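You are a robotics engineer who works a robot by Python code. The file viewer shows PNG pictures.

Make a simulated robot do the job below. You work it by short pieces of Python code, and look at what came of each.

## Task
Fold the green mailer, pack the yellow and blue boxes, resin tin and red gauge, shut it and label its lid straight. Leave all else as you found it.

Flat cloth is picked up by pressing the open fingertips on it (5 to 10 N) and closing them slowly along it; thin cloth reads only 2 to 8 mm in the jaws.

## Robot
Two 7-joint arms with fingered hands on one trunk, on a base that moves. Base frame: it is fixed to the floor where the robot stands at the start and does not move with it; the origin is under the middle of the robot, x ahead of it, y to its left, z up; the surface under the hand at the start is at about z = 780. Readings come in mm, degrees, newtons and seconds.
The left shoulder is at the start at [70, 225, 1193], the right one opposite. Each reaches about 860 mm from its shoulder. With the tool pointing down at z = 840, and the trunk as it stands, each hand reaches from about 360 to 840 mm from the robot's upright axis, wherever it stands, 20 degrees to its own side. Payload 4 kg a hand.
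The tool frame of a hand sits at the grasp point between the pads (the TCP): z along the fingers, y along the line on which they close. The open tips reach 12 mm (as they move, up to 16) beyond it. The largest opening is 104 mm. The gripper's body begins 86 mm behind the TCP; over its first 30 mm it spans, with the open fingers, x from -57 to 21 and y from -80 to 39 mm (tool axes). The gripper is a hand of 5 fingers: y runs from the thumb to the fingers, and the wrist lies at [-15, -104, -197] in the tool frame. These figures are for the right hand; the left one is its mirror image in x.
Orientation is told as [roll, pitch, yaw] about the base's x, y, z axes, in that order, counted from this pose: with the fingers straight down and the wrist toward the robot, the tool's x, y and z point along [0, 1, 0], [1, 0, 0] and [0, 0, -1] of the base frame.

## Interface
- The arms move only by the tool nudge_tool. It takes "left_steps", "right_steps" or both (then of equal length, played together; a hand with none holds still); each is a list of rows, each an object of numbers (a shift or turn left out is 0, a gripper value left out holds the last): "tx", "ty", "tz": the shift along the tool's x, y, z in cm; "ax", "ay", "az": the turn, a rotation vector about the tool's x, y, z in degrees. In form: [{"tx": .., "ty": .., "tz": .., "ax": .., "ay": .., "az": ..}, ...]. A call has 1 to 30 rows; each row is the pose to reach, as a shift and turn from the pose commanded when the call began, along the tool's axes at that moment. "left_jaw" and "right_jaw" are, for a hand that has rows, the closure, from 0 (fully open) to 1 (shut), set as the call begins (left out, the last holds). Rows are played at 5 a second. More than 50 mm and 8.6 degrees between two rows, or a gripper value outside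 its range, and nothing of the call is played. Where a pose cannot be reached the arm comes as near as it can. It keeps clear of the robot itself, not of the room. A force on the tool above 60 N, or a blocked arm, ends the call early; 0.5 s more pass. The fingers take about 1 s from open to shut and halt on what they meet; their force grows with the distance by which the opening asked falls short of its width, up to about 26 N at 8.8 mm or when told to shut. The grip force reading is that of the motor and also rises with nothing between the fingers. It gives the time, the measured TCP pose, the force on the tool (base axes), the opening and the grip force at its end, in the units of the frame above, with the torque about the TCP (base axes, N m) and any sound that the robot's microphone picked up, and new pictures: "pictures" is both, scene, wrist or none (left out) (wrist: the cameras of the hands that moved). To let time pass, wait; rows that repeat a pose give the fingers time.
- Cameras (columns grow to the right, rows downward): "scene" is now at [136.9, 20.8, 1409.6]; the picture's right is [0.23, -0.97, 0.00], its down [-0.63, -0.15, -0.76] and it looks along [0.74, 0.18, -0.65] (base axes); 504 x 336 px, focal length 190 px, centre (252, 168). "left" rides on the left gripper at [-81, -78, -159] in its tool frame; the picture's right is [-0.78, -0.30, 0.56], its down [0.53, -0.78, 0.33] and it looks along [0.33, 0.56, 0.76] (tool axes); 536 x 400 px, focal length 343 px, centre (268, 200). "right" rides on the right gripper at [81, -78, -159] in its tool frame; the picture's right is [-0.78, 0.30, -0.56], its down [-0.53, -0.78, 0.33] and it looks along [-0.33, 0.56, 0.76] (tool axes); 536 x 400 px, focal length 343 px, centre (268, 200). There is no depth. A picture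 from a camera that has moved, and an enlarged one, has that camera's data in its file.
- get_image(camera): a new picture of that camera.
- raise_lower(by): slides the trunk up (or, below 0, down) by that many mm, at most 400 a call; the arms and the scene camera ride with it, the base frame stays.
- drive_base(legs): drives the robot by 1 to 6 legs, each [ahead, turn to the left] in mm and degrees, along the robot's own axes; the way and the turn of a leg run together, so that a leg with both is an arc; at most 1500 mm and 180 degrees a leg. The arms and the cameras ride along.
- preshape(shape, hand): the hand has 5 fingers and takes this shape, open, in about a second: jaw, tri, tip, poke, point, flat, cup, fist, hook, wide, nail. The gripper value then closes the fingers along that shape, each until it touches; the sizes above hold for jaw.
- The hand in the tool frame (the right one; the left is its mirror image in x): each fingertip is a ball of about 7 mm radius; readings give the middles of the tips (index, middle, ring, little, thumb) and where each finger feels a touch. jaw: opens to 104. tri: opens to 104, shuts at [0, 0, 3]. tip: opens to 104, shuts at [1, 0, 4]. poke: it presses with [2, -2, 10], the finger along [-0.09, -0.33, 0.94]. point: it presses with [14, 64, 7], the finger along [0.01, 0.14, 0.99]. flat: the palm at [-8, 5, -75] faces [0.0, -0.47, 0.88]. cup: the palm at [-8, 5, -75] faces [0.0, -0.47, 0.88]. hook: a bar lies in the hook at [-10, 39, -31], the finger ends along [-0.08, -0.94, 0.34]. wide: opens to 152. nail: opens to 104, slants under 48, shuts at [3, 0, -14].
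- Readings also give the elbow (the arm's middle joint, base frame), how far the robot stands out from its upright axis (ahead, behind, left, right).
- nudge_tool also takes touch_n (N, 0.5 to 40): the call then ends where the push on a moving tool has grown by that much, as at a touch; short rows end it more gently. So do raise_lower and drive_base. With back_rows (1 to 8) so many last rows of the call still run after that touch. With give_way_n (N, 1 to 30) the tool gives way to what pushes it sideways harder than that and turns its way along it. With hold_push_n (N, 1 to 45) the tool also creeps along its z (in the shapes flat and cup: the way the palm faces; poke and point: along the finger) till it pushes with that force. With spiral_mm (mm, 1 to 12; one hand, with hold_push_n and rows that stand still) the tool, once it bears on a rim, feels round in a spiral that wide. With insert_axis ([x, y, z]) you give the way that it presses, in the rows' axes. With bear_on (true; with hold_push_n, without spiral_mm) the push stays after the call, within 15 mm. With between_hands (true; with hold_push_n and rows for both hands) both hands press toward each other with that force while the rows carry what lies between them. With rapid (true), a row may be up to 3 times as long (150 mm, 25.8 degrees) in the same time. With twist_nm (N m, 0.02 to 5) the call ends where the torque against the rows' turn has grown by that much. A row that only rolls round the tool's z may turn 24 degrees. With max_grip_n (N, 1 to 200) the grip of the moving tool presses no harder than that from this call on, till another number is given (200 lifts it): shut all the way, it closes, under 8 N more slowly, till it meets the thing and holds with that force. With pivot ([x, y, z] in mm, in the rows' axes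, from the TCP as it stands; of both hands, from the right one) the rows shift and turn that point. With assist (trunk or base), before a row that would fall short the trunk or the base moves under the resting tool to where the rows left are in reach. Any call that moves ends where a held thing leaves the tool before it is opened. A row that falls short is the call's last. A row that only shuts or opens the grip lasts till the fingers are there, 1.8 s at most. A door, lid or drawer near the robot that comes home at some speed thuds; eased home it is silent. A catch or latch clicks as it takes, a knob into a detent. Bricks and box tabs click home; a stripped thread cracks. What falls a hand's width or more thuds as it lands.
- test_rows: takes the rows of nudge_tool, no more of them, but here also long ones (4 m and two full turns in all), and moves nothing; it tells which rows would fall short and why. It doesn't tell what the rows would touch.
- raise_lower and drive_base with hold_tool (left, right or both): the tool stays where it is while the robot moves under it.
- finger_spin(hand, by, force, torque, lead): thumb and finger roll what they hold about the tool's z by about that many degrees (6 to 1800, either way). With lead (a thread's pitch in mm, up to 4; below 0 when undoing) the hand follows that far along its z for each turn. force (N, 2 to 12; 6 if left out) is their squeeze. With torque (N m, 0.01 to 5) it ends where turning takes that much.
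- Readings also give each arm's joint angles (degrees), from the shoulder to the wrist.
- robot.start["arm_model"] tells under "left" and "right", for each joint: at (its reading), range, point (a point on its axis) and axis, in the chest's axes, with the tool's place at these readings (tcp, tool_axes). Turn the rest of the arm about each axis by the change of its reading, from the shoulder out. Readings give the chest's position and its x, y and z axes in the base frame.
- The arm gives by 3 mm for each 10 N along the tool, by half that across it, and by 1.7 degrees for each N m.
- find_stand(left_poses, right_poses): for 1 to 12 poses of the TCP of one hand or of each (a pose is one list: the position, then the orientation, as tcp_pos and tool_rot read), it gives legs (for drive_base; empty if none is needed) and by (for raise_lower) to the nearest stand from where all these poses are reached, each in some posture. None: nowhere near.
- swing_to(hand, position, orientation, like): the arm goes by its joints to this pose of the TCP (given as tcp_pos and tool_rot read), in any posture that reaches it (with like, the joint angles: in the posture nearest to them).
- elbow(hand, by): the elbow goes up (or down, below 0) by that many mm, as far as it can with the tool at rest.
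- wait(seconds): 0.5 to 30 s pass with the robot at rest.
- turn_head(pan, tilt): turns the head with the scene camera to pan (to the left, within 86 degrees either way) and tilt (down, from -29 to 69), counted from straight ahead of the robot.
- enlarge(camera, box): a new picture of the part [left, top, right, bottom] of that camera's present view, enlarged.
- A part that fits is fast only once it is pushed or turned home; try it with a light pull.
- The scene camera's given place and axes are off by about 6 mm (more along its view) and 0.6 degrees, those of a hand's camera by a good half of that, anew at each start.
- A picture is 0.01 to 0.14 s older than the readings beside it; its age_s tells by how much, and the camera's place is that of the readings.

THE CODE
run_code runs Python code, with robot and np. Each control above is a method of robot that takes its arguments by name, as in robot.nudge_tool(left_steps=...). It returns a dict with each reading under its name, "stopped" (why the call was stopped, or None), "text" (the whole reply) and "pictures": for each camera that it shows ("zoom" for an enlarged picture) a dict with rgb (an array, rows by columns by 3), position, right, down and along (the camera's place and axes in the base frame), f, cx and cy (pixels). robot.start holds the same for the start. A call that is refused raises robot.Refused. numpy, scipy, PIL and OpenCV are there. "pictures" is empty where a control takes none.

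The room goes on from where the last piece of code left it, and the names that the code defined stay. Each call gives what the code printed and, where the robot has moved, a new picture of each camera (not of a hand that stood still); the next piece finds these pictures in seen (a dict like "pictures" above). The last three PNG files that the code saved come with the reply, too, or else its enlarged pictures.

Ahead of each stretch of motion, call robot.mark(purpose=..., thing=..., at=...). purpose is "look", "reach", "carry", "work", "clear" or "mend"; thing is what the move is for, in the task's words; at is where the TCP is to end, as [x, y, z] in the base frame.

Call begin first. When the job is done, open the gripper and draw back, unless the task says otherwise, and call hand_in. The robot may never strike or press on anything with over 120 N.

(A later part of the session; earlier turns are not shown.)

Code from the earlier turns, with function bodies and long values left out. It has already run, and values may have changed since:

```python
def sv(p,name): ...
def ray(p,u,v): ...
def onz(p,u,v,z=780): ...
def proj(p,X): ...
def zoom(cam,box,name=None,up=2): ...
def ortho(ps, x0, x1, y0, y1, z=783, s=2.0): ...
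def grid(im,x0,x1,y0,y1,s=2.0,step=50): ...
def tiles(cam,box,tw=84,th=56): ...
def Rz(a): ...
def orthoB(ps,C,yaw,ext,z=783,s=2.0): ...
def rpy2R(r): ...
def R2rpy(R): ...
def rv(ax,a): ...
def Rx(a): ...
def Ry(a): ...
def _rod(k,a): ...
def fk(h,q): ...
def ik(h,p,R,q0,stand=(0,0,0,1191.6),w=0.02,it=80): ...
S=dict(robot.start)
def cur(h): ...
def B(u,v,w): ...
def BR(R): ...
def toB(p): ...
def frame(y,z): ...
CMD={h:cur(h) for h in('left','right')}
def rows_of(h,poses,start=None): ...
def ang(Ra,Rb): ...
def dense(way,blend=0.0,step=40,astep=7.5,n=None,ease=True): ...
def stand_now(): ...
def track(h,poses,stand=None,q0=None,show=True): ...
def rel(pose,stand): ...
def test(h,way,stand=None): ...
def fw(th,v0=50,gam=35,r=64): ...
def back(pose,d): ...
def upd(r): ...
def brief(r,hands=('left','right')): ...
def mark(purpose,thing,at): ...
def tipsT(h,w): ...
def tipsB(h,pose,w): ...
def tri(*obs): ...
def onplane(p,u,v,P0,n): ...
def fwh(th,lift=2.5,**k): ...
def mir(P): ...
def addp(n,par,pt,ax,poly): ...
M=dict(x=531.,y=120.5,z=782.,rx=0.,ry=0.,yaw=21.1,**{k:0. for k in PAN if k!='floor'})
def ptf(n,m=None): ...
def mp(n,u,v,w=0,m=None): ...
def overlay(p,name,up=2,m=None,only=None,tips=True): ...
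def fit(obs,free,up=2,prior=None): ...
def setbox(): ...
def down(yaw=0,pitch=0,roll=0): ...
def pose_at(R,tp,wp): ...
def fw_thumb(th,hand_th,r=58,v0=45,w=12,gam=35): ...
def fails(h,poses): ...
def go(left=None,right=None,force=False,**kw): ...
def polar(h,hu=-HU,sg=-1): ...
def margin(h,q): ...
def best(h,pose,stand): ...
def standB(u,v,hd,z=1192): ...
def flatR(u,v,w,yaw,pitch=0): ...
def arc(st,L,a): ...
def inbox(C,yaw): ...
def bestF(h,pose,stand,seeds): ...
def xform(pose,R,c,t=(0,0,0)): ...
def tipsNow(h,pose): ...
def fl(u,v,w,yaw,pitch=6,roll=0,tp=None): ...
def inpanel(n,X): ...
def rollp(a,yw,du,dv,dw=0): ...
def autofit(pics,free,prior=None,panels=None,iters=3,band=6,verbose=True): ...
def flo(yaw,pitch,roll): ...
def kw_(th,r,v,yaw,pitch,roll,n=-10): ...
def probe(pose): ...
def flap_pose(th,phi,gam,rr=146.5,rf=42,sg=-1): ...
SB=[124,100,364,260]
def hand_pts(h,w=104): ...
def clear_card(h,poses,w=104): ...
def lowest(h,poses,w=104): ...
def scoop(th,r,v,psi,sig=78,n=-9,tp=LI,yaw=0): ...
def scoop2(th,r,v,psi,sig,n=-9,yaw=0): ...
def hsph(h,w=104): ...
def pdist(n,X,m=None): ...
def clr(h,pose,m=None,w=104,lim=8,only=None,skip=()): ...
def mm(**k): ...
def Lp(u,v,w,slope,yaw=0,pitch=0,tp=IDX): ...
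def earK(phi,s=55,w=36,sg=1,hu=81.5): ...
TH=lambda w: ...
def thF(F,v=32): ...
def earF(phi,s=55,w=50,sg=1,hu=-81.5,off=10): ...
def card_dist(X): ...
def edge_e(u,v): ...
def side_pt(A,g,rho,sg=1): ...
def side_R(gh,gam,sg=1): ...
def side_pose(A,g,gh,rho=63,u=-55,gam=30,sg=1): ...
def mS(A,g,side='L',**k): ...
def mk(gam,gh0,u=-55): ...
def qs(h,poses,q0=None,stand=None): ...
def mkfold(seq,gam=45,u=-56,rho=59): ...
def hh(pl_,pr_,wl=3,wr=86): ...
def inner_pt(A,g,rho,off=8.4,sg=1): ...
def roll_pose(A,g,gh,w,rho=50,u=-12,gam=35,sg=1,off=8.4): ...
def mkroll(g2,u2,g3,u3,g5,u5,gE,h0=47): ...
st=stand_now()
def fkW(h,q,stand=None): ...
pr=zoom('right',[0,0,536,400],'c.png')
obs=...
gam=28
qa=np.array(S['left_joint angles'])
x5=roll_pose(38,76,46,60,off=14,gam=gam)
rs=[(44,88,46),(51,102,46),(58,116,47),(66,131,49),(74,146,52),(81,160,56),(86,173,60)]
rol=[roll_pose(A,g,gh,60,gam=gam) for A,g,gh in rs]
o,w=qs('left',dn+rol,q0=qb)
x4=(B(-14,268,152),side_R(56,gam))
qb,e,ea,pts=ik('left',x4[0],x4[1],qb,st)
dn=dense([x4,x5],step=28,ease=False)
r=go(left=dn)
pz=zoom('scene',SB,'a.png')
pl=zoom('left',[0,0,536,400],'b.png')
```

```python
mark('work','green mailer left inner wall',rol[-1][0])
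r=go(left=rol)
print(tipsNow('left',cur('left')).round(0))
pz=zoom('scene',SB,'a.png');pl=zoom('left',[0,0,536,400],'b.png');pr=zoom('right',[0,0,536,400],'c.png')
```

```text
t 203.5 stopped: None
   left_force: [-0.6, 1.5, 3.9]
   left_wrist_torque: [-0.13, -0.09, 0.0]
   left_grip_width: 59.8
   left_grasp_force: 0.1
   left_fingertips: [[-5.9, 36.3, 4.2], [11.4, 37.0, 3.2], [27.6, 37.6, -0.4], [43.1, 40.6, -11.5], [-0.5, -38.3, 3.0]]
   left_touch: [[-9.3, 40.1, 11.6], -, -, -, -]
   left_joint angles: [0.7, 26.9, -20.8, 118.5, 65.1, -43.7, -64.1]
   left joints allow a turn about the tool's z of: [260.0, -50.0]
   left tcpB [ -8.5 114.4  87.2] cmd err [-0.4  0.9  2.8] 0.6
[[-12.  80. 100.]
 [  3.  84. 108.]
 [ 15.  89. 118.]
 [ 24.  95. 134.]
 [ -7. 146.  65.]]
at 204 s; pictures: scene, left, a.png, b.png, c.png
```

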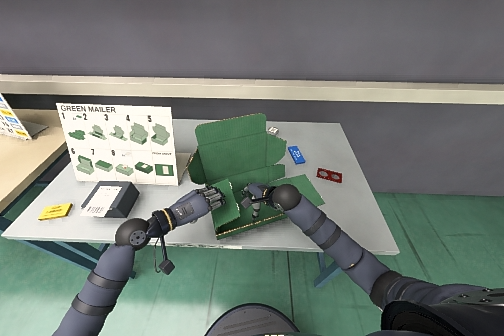

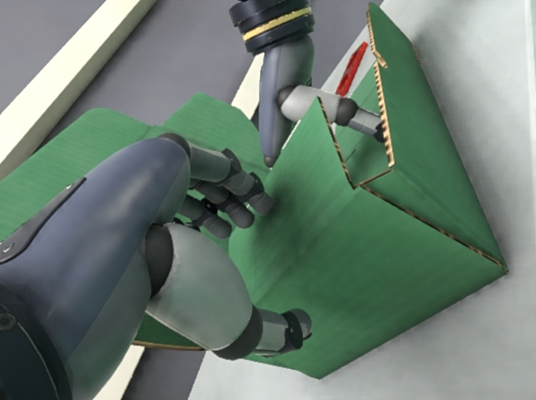

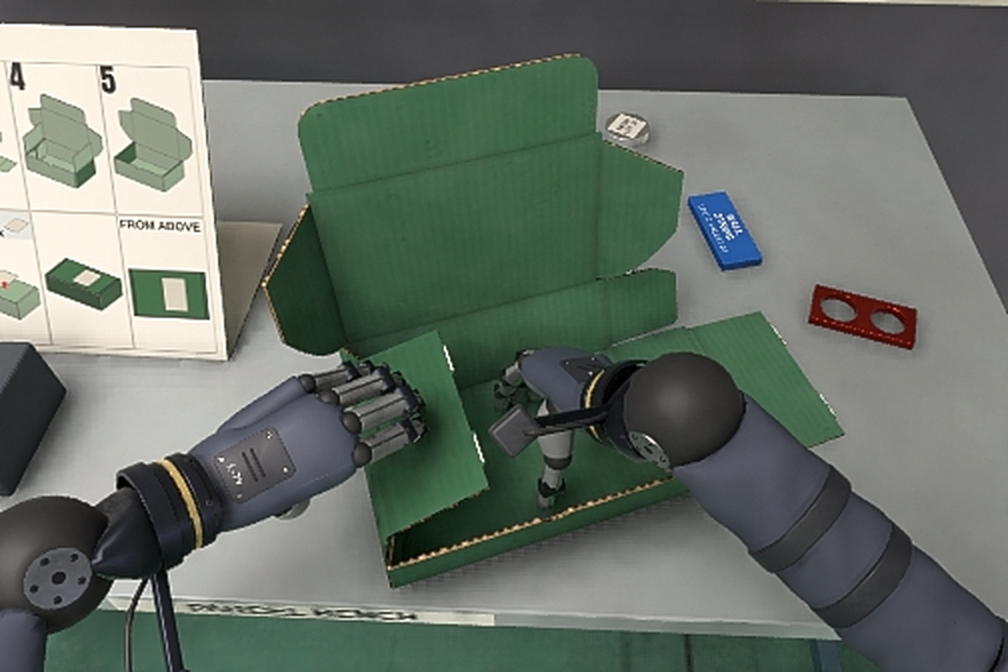

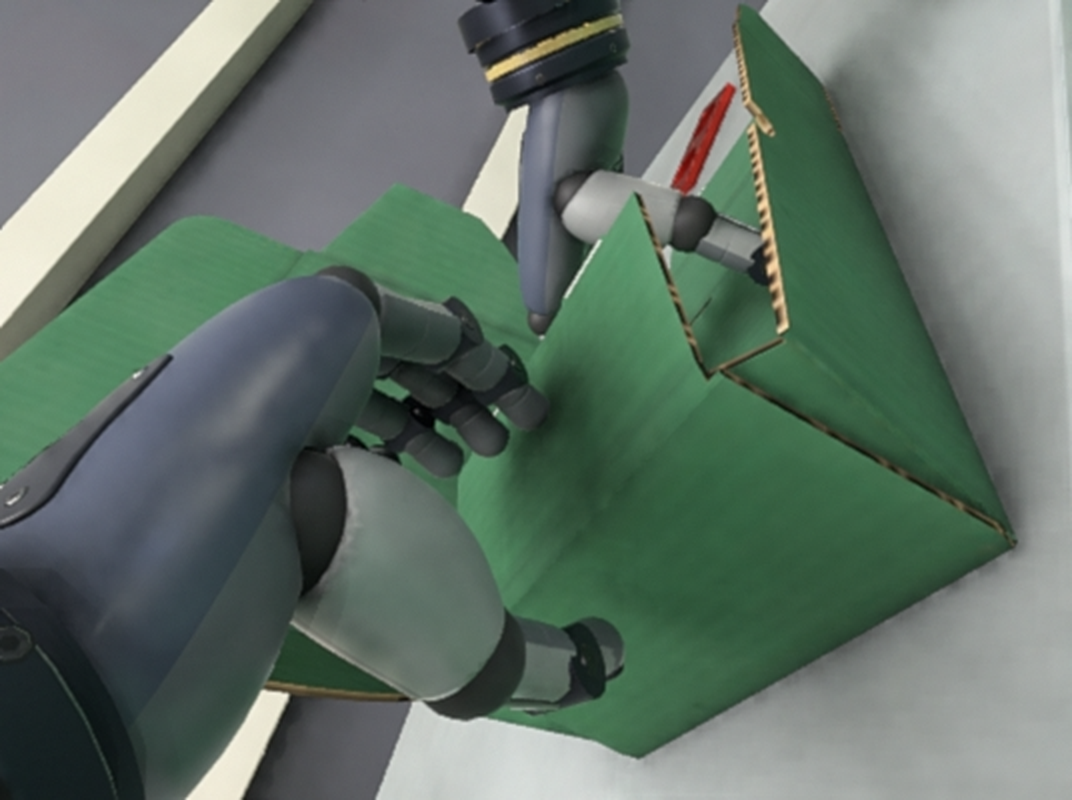

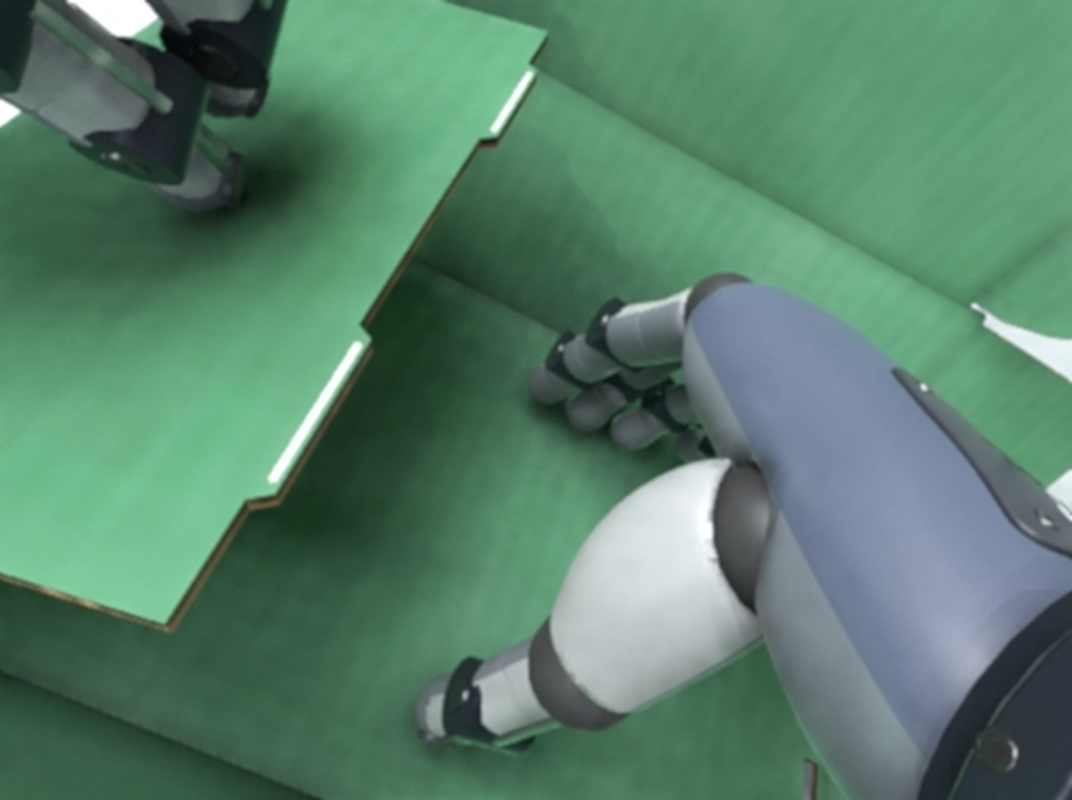

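```python
M.update(oL=88,sL=40,iL=42,eFL=90)
obs=[(pz,'lid',(318,115.5,0),309,194),(pz,'lid',(318,-115.5,0),600,134),(pz,'dL',(287.5,183,0),263,286),(pz,'K',(158.5,-115.5,0),599,279),(pz,'iR',(-76,-285,0),845,435),(pz,'iR',(76,-285,0),762,312),
(pz,'iL',(-76,285,0),487,489),(pz,'iL',(76,285,0),438,331),(pz,'oL',(-83,126,0),391,587),(pz,'F',(-158.5,123.5,0),392,569),
(pl,'oL',(-83,203.5,0),720,370),(pl,'oL',(-83,126,0),1014,542),(pl,'oL',(83,126,0),638,756),(pl,'F',(-158.5,123.5,0),785,330),(pl,'iL',(-76,285,0),638,194),(pl,'iL',(-78.5,210,0),708,375),
(pr,'iL',(-76,285,0),170,627),(pr,'iL',(76,285,0),547,33),(pr,'K',(158.5,-115.5,0),973,306)]
fit(obs,['x','y','yaw','K','lid','dL','oL','sL','iL','F'],prior={'sL':0.02,'iL':0.02})
zoom('left',[320,130,440,220],'a.png');zoom('scene',[225,165,285,205],'b.png')
```

```text
{'x': 536.0, 'y': 149.2, 'yaw': 33.4, 'K': 66.8, 'lid': 19.0, 'dL': 48.2, 'oL': 92.9, 'sL': 62.0, 'iL': 10.2, 'F': 76.2} res mm [0.8 2.9 1.3 1.2 2.1 0.9 1.6 0.6 3.7 1.6 3.6 4.5 4.  2.5 1.  0.8 1.8 1.2 2.2]
at 204 s; pictures: a.png, b.png
```

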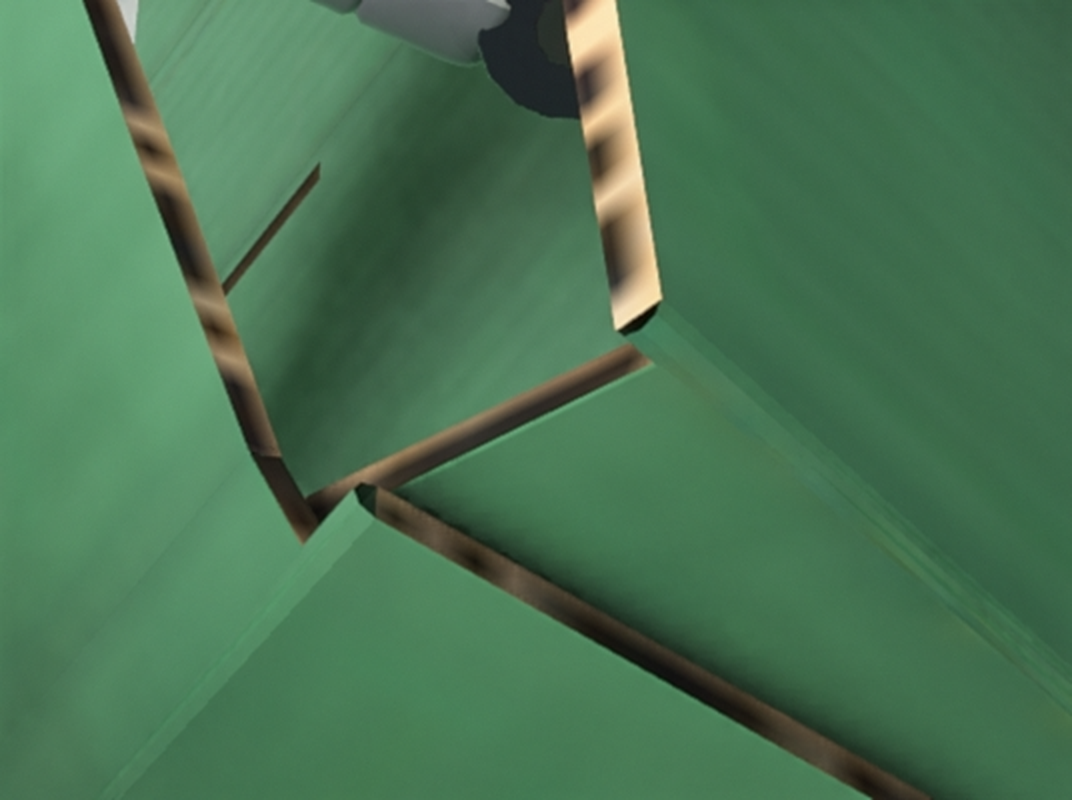

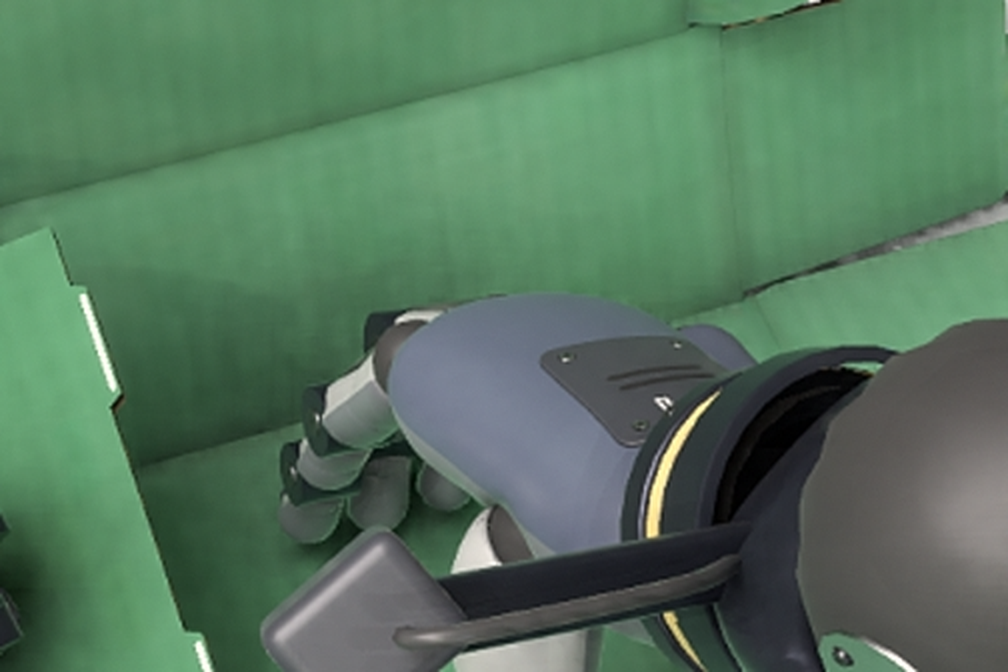

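```python
rol2=[roll_pose(88,181,63,60,gam=gam),roll_pose(88,188,66,60,gam=gam),roll_pose(88,195,68,60,gam=gam)]
r=go(left=rol2,touch_n=7)
print(tipsNow('left',cur('left')).round(0))
pz=zoom('scene',SB,'a.png');pl=zoom('left',[0,0,536,400],'b.png');pr=zoom('right',[0,0,536,400],'c.png')
autofit([pz,pl],['K','lid','dL','dR'],band=25);autofit([pz,pl],['K','lid','dL','dR','F'],band=8)
```

```text
t 204.8 stopped: stopped in row 3 (left hand): the force on the tool changed by as much as was asked; the commanded pose now lies on the row's line, as far along as the tool got
   left_force: [0.0, 0.1, 4.0]
   left_wrist_torque: [-0.22, -0.05, 0.02]
   left_grip_width: 61.2
   left_grasp_force: 0.1
   left_fingertips: [[-6.9, 39.1, 3.5], [11.4, 37.0, 3.2], [27.6, 37.6, -0.4], [43.1, 40.6, -11.5], [-0.5, -38.3, 3.0]]
   left_touch: [[-9.7, 42.4, 12.1], -, -, -, -]
   left_joint angles: [2.9, 25.7, -22.8, 119.7, 56.0, -48.4, -57.9]
   left joints allow a turn about the tool's z of: [250.0, -50.0]
   stopped in row 3 (left hand): the force on the tool changed by as much as was asked; the commanded pose now lies on the row's line, as far along as the tool got
   left tcpB [ -6.8 109.3  82. ] cmd err [0. 0. 0.] 0.0
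[[-11.  71.  93.]
 [  5.  77. 100.]
 [ 17.  81. 110.]
 [ 26.  85. 127.]
 [ -6. 143.  63.]]
{'K': 76.4, 'lid': 15.2, 'dL': 50.7, 'dR': 29.8} n 423 med res 2.95
{'K': 76.4, 'lid': 15.3, 'dL': 50.1, 'dR': 29.4, 'F': 75.6} n 390 med res 1.69
at 205 s; pictures: scene, left, a.png, b.png, c.png
```

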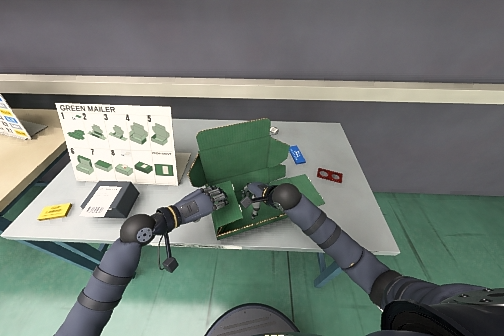

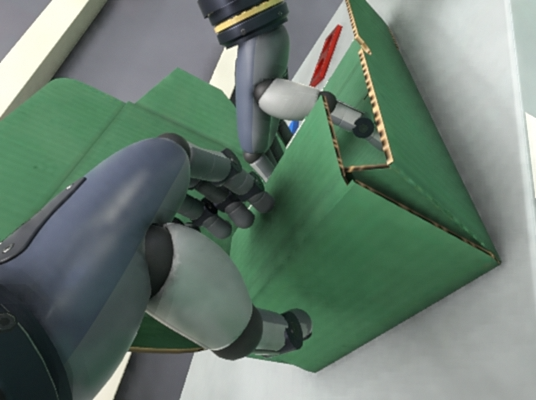

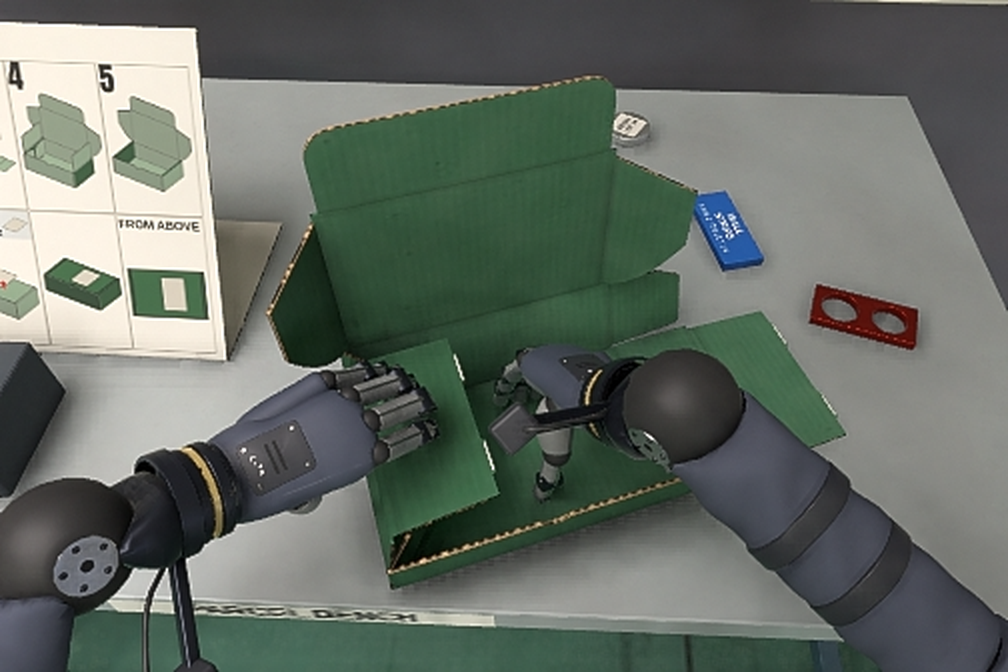

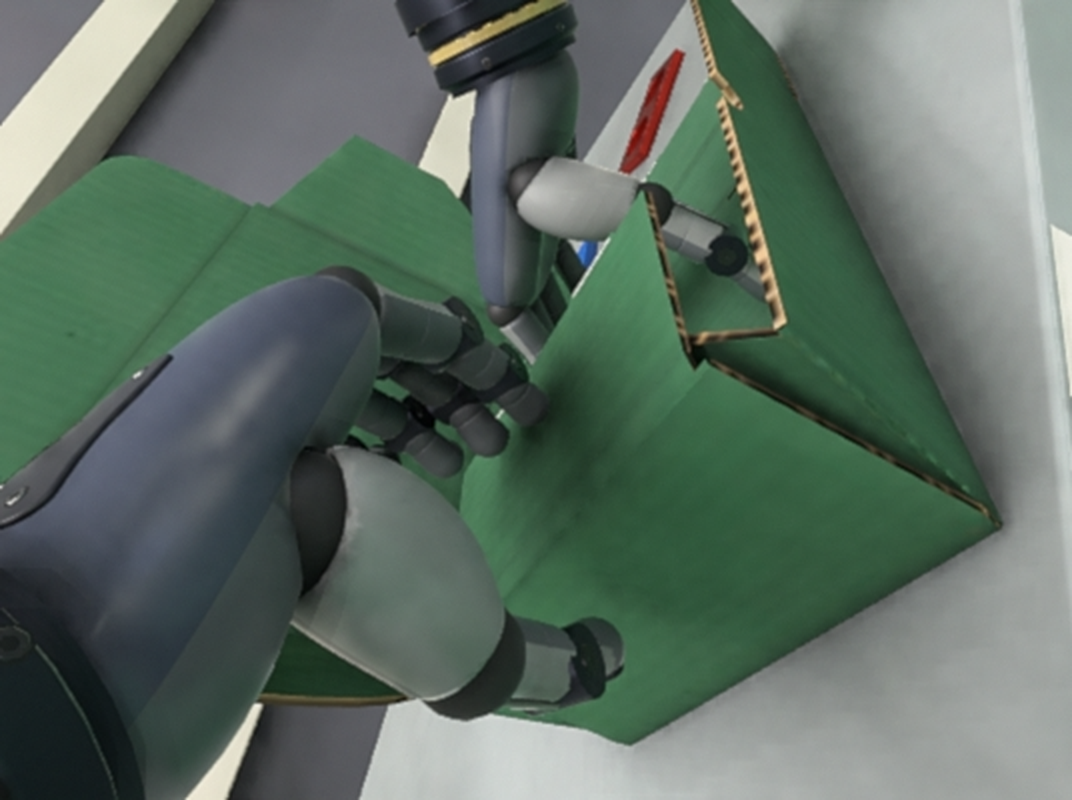

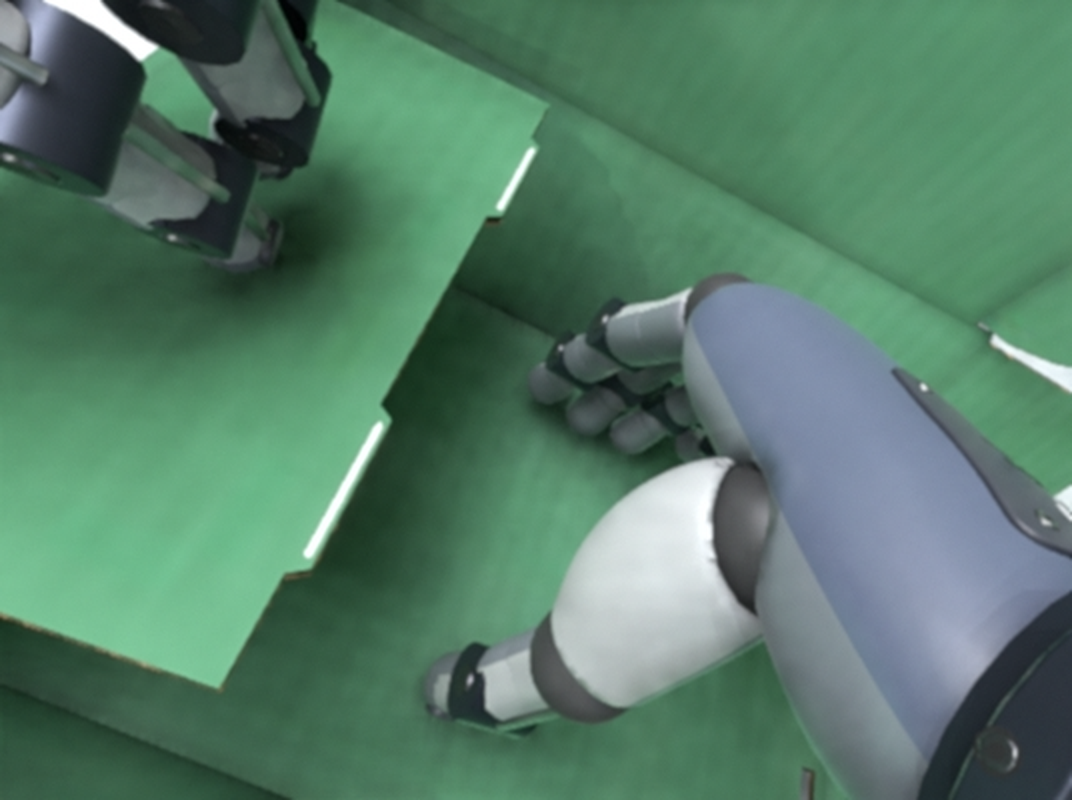

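```python
obs=[(pz,'iR',(-76,-285,0),845,435),(pz,'iR',(76,-285,0),762,312),
(pz,'iL',(-76,285,0),498,494),(pz,'iL',(76,285,0),447,340),(pz,'oL',(-83,126,0),391,587),(pz,'F',(-158.5,123.5,0),392,571),
(pl,'oL',(-83,203.5,0),706,360),(pl,'oL',(-83,126,0),999,524),(pl,'oL',(83,126,0),631,744),(pl,'F',(-158.5,123.5,0),783,323),(pl,'iL',(-76,285,0),647,190),(pl,'iL',(-78.5,210,0),693,360),
(pr,'iL',(-76,285,0),222,686),(pr,'iL',(76,285,0),548,105)]
fit(obs,['x','y','yaw','oL','sL','iL','F'],prior={'sL':0.02,'iL':0.02})
print(S['right_force'],toB(cur('right')[0]),S['right_fingertips'],S['right_touch'],toB(CMD['left'][0]))
```

```text
{'x': 537.1, 'y': 148.8, 'yaw': 33.4, 'oL': 97.5, 'sL': 28.7, 'iL': 50.5, 'F': 74.8} res mm [3.5 2.3 1.2 2.3 4.3 0.6 3.4 4.5 3.3 3.3 2.  2.4 2.2 0.5]
[1.5, -0.3, 5.7] [ 0.2 -9.5 17.3] [[6.5, 49.4, 4.2], [-12.1, 49.0, 3.6], [-28.2, 50.9, 0.2], [-41.9, 48.3, -14.9], [0.0, -45.3, 4.2]] [None, None, None, None, [-5.6, -50.0, 10.8]] [ -6.8 109.3  82. ]
at 205 s; pictures: none, as the robot has not moved
```

```python
setbox()
CMD['right']=(cur('right')[0]-np.array([0,0,1.7]),cur('right')[1]);hold=(CMD['right'][0]-np.array([0,0,8.5]),CMD['right'][1])
CMD['left']=(cur('left')[0]-np.array([0,0,1.5]),cur('left')[1])
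rol3=[roll_pose(90,g,gh,46,gam=gam,rho=47) for g,gh in((187,68),(196,71),(205,74),(214,77))]
for p in rol3: print(toB(p[0]).round(1),tipsB('left',p,46)[[0,4]].round(0).tolist())
r=go(left=rol3,right=[hold],lj=0.56)
print(tipsNow('left',cur('left')).round(0))
pz=zoom('scene',SB,'a.png');pl=zoom('left',[0,0,536,400],'b.png');pr=zoom('right',[0,0,536,400],'c.png')
autofit([pz,pl],['K','lid','dL','dR'],band=25);autofit([pz,pl],['K','lid','dL','dR','F'],band=8)
```

```text
[ -8.1 103.3  79.6] [[-12.0, 73.0, 86.0], [-7.0, 130.0, 67.0]]
[ -8.1 103.5  73.3] [[-12.0, 73.0, 78.0], [-7.0, 131.0, 62.0]]
[ -8.1 104.7  67.1] [[-12.0, 74.0, 70.0], [-7.0, 133.0, 57.0]]
[ -8.1 107.1  61.2] [[-12.0, 77.0, 63.0], [-7.0, 136.0, 53.0]]
t 206.2 stopped: None
   left_force: [-10.6, 2.0, 36.7]
   left_wrist_torque: [-1.18, -0.86, -0.28]
   left_grip_width: 48.4
   left_grasp_force: 0.1
   left_fingertips: [[-1.3, 36.0, 3.5], [11.1, 28.9, 3.7], [27.0, 31.2, -0.2], [42.8, 33.1, -11.7], [0.8, -30.5, 3.1]]
   left_touch: [[-2.6, 39.0, 9.6], -, -, -, -]
   left_joint angles: [7.5, 24.1, -26.6, 121.5, 45.4, -57.8, -51.2]
   right_force: [3.6, 0.4, 12.5]
   right_wrist_torque: [-0.26, 0.22, 0.03]
   right_grip_width: 88.0
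   right_grasp_force: 0.0
   right_fingertips: [[6.5, 49.4, 4.2], [-10.5, 51.3, 4.0], [-28.2, 52.0, 0.0], [-41.9, 48.3, -14.9], [0.7, -52.8, 2.6]]
   right_touch: [-, [-14.8, 52.6, 11.6], [-30.8, 53.9, 6.7], -, [-4.2, -60.0, 8.7]]
   right_joint angles: [12.2, 21.5, -32.9, 111.7, 17.0, -67.6, 36.0]
   left joints allow a turn about the tool's z of: [250.0, -50.0]
   right joints allow a turn about the tool's z of: [70.0, -210.0]
   left tcpB [-13.3 105.4  82.5] cmd err [-5.2 -1.7 21.3] 3.2
   right tcpB [-1.2 -7.4 15.5] cmd err [-0.4  1.1  8.4] 0.3
[[-13.  70.  89.]
 [ -2.  78.  93.]
 [ 10.  79. 104.]
 [ 18.  82. 121.]
 [-11. 134.  72.]]
{'K': 79.5, 'lid': 12.2, 'dL': 49.6, 'dR': 26.7} n 422 med res 2.76
{'K': 79.4, 'lid': 12.5, 'dL': 50.5, 'dR': 26.9, 'F': 75.2} n 376 med res 1.95
at 206 s; pictures: scene, right, left, a.png, b.png, c.png
```

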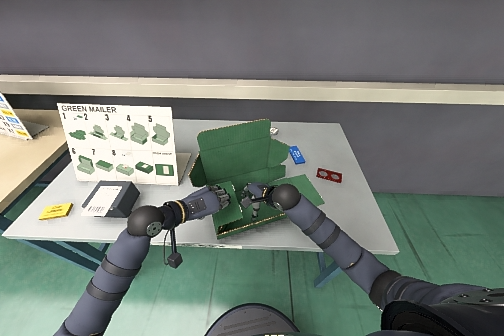

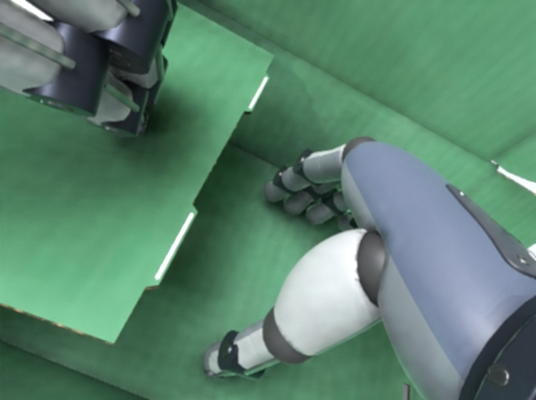

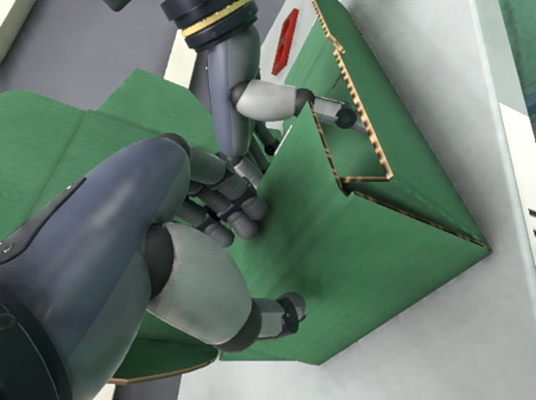

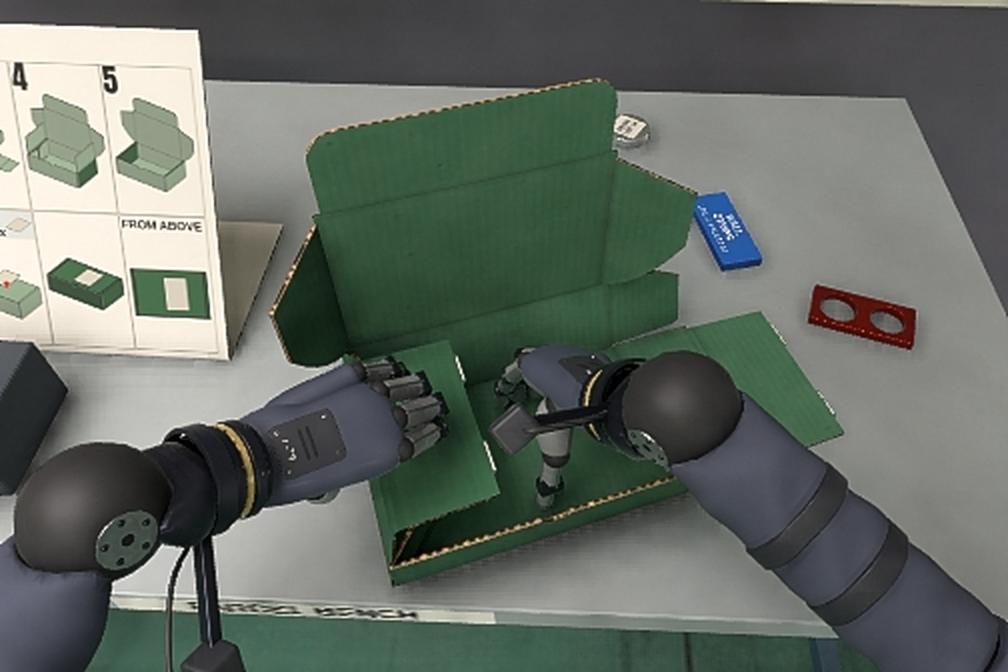

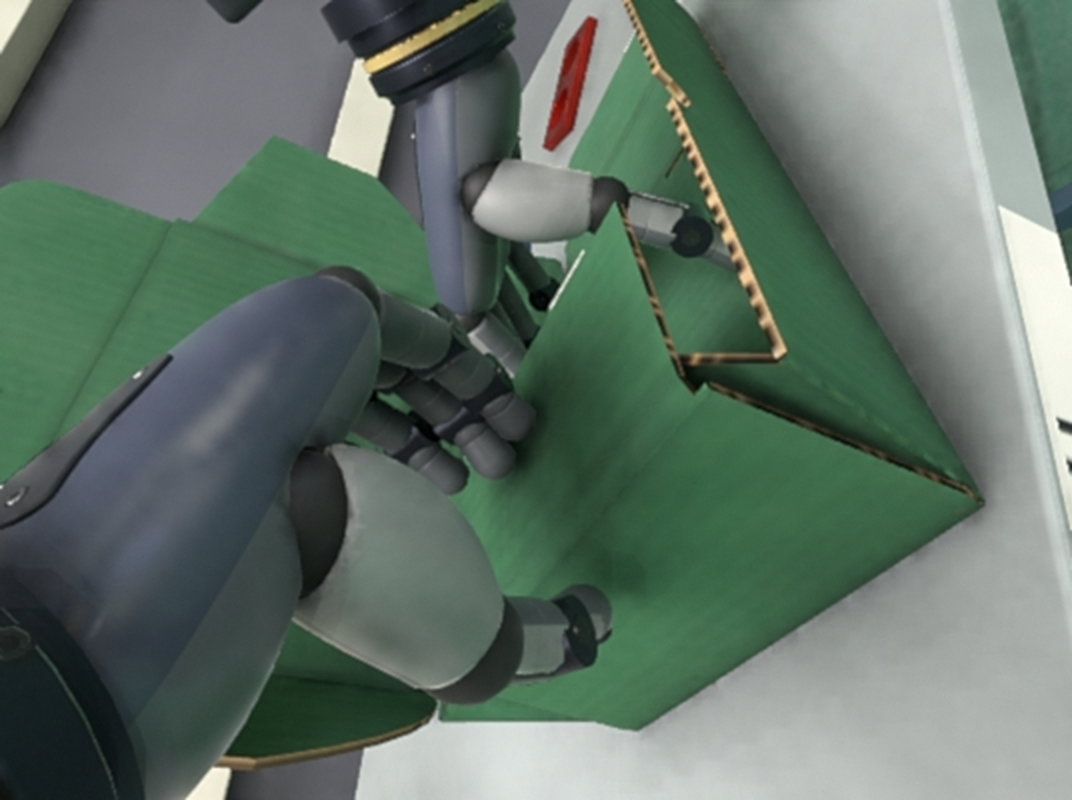

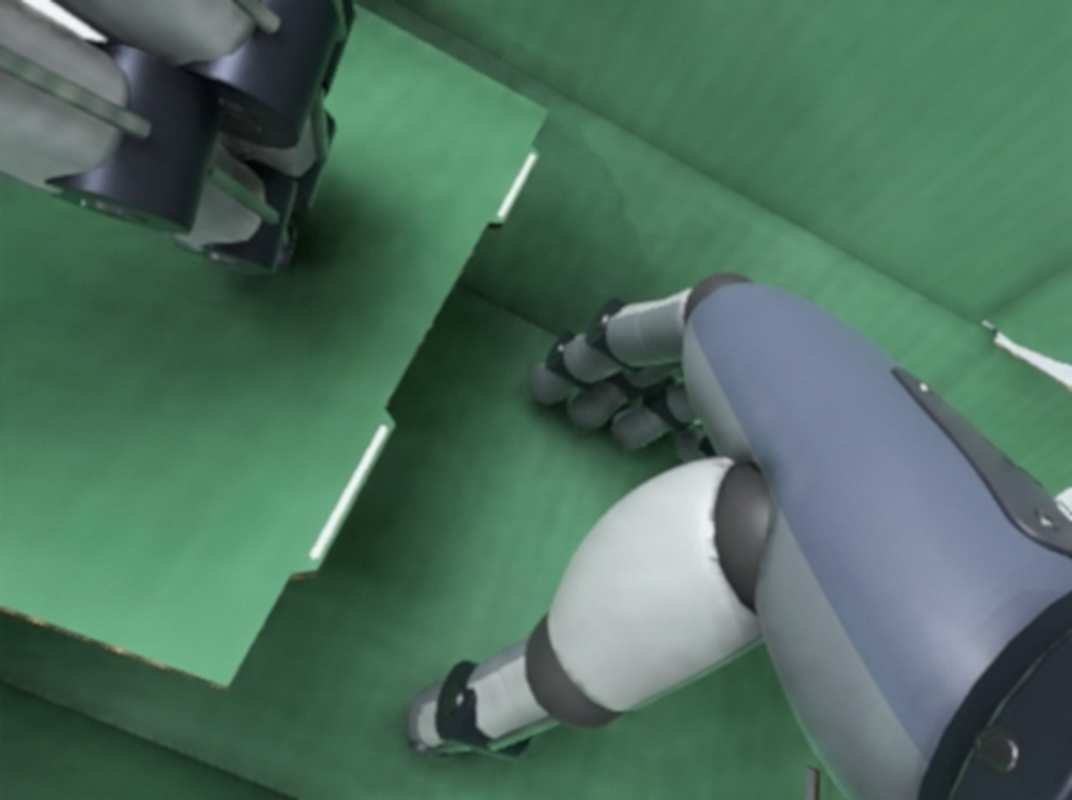

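```python
za=zoom('left',[290,120,420,217],'a.png');zb=zoom('scene',[205,205,265,245],'b.png');zc=zoom('scene',[195,170,255,210],'c.png')
def line_fit(pic,panel,key,pts,col,row,rng,up=2):
    best_=[]
    for a in rng:
        m=mm(**{key:a});Q=np.array([proj(pic,mp(panel,*(np.array(pts[0])*(1-t)+np.array(pts[1])*t),m=m))*up for t in np.linspace(0,1,60)])
        best_.append((np.linalg.norm(Q-[col,row],axis=1).min().round(1),a))
    return sorted(best_)[:3]
obs=[(pz,'iL',(-76,285,0),498,494),(pz,'iL',(76,285,0),447,341),(pz,'oL',(-83,126,0),393,584),(pz,'F',(-158.5,123.5,0),394,567),(pz,'iR',(-76,-285,0),845,435),
(pl,'oL',(-83,203.5,0),707,385),(pl,'oL',(-83,126,0),982,501),(pl,'oL',(83,126,0),638,729),(pl,'F',(-158.5,123.5,0),783,353),(pl,'iL',(-76,285,0),622,206),(pl,'iL',(-78.5,210,0),690,385),
(pr,'iL',(-76,285,0),228,686),(pr,'iL',(76,285,0),548,111)]
fit(obs,['x','y','yaw','oL','sL','iL','F'],prior={'sL':0.02,'iL':0.02})
print(line_fit(pl,'eFL','eFL',[(-156.5,123.5),(-152.5,175)],685,360,range(80,150,2)))
```

```text
{'x': 537.5, 'y': 147.8, 'yaw': 33.2, 'oL': 100.3, 'sL': -23.4, 'iL': 103.5, 'F': 75.1} res mm [1.  1.7 4.3 0.6 3.6 1.9 3.7 1.9 3.2 2.5 2.9 0.2 1.7]
[(np.float64(1.0), 136), (np.float64(4.0), 134), (np.float64(6.1), 138)]
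at 206 s; pictures: a.png, b.png, c.png
```

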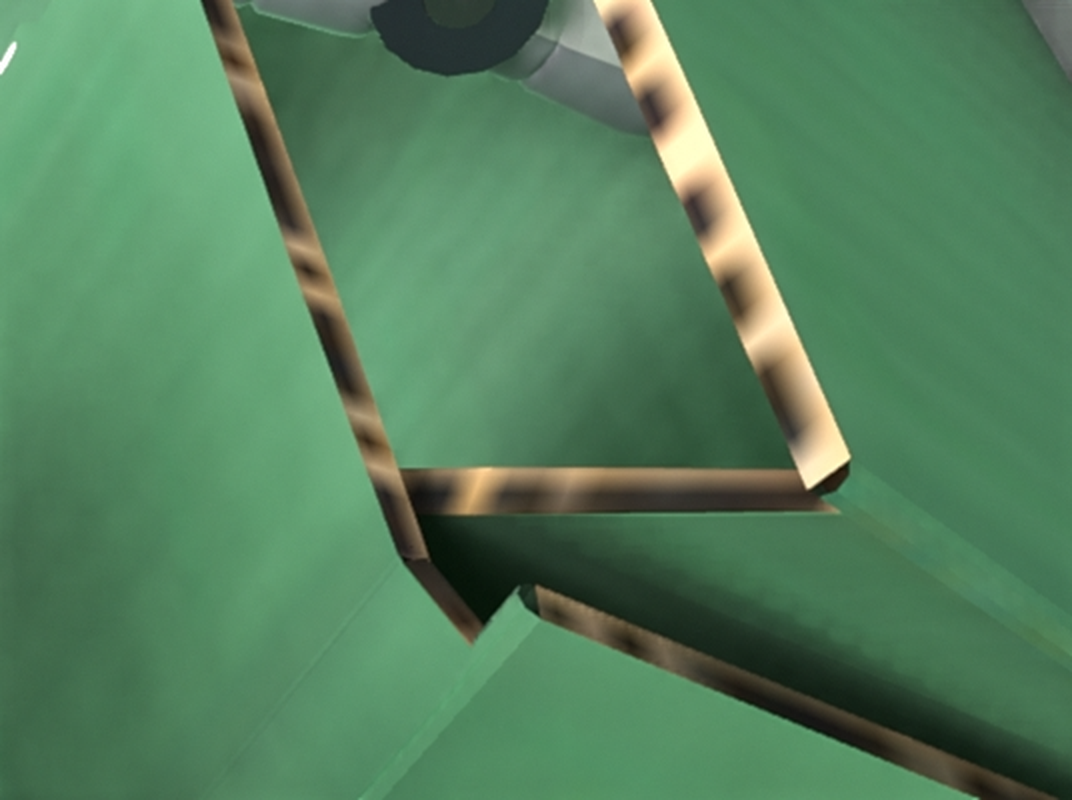

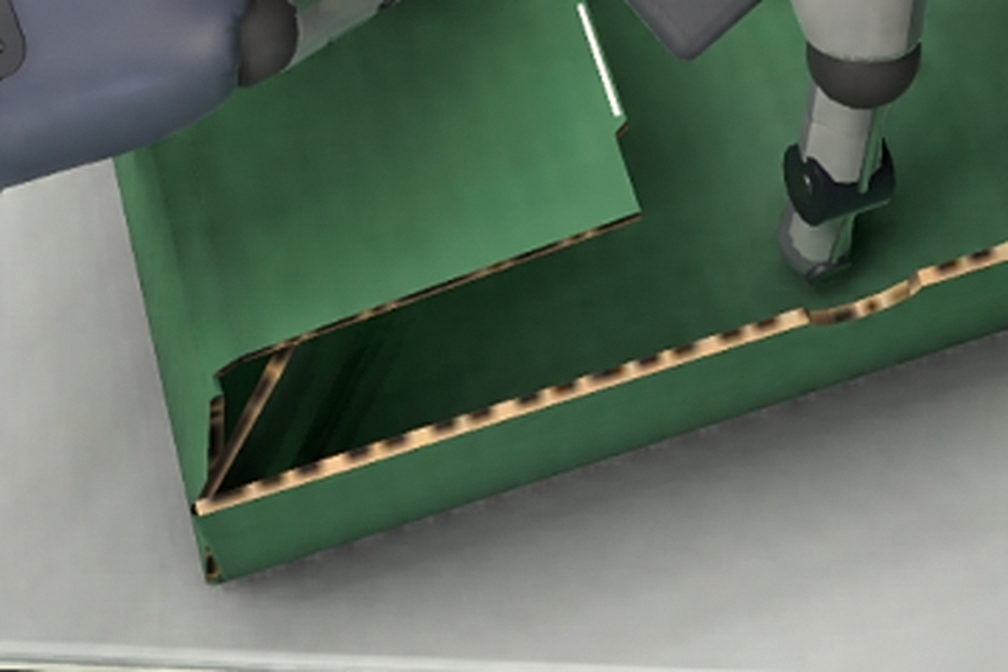

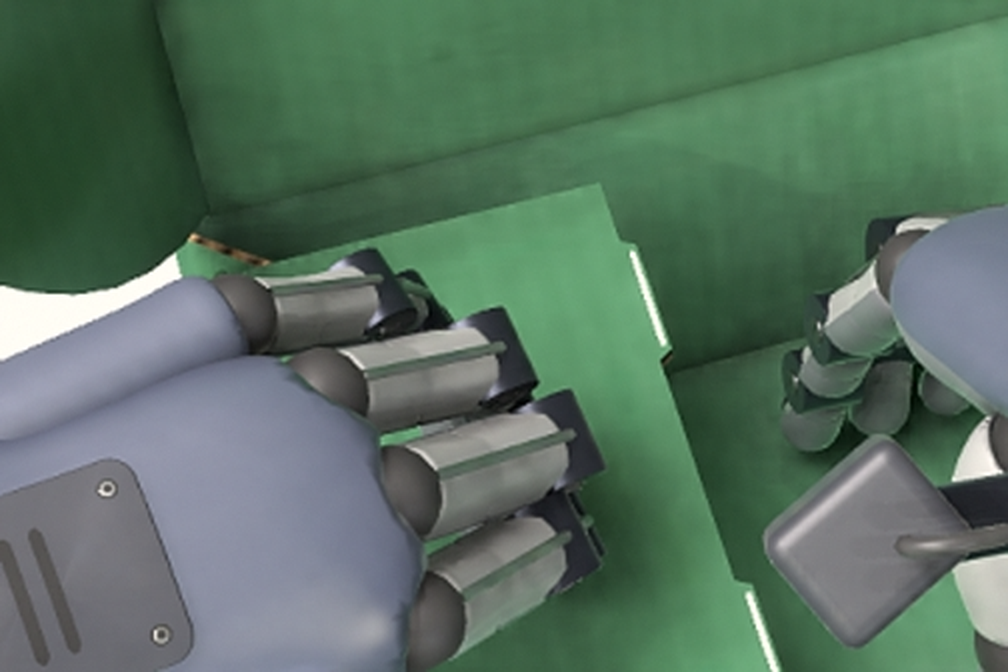

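```python
setbox()
bk=[roll_pose(90,180,70,46,gam=gam,rho=47),roll_pose(86,168,64,46,gam=gam,rho=47),roll_pose(78,156,58,46,gam=gam,rho=47),roll_pose(72,150,55,46,gam=gam,rho=47)]
for p in bk: print(toB(p[0]).round(1),tipsB('left',p,46)[[0,4]].round(0).tolist())
mark('mend','green mailer left inner wall',bk[-1][0])
r=go(left=bk)
print(tipsNow('left',cur('left')).round(0),S['right_force'])
pz=zoom('scene',SB,'a.png');pl=zoom('left',[0,0,536,400],'b.png');pr=zoom('right',[0,0,536,400],'c.png')
autofit([pz,pl],['K','lid','dL','dR'],band=25);autofit([pz,pl],['K','lid','dL','dR','F'],band=8)
```

```text
[ -8.1 104.5  86.8] [[-12.0, 74.0, 92.0], [-7.0, 132.0, 75.0]]
[ -8.1 112.6  93.7] [[-12.0, 83.0, 102.0], [-7.0, 139.0, 79.0]]
[ -8.1 128.   98.5] [[-12.0, 100.0, 110.0], [-7.0, 152.0, 81.0]]
[ -8.1 138.8  99.2] [[-12.0, 111.0, 112.0], [-7.0, 162.0, 81.0]]
t 207.4 stopped: None
   left_force: [-0.1, 0.2, 0.3]
   left_wrist_torque: [-0.02, -0.02, -0.02]
   left_grip_width: 44.3
   left_grasp_force: 0.1
   left_fingertips: [[-8.6, 25.6, 3.5], [10.8, 30.1, 4.3], [27.0, 31.2, -0.2], [42.8, 33.1, -11.7], [0.8, -30.5, 3.1]]
   left_touch: [[-11.2, 25.8, 11.5], -, -, -, -]
   left_joint angles: [-1.2, 30.7, -17.1, 118.9, 76.6, -42.4, -69.4]
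   left joints allow a turn about the tool's z of: [260.0, -50.0]
   left tcpB [ -9.7 138.9  98.5] cmd err [-1.6  0.1 -0.7] 1.0
[[-16. 114. 107.]
 [  2. 115. 116.]
 [ 14. 120. 126.]
 [ 23. 128. 142.]
 [ -7. 163.  79.]] [-3.5, -2.1, 16.2]
{'K': 76.3, 'lid': 16.1, 'dL': 47.3, 'dR': 29.8} n 404 med res 2.51
{'K': 76.1, 'lid': 16.4, 'dL': 47.0, 'dR': 29.9, 'F': 75.0} n 370 med res 1.66
at 208 s; pictures: scene, left, a.png, b.png, c.png
```

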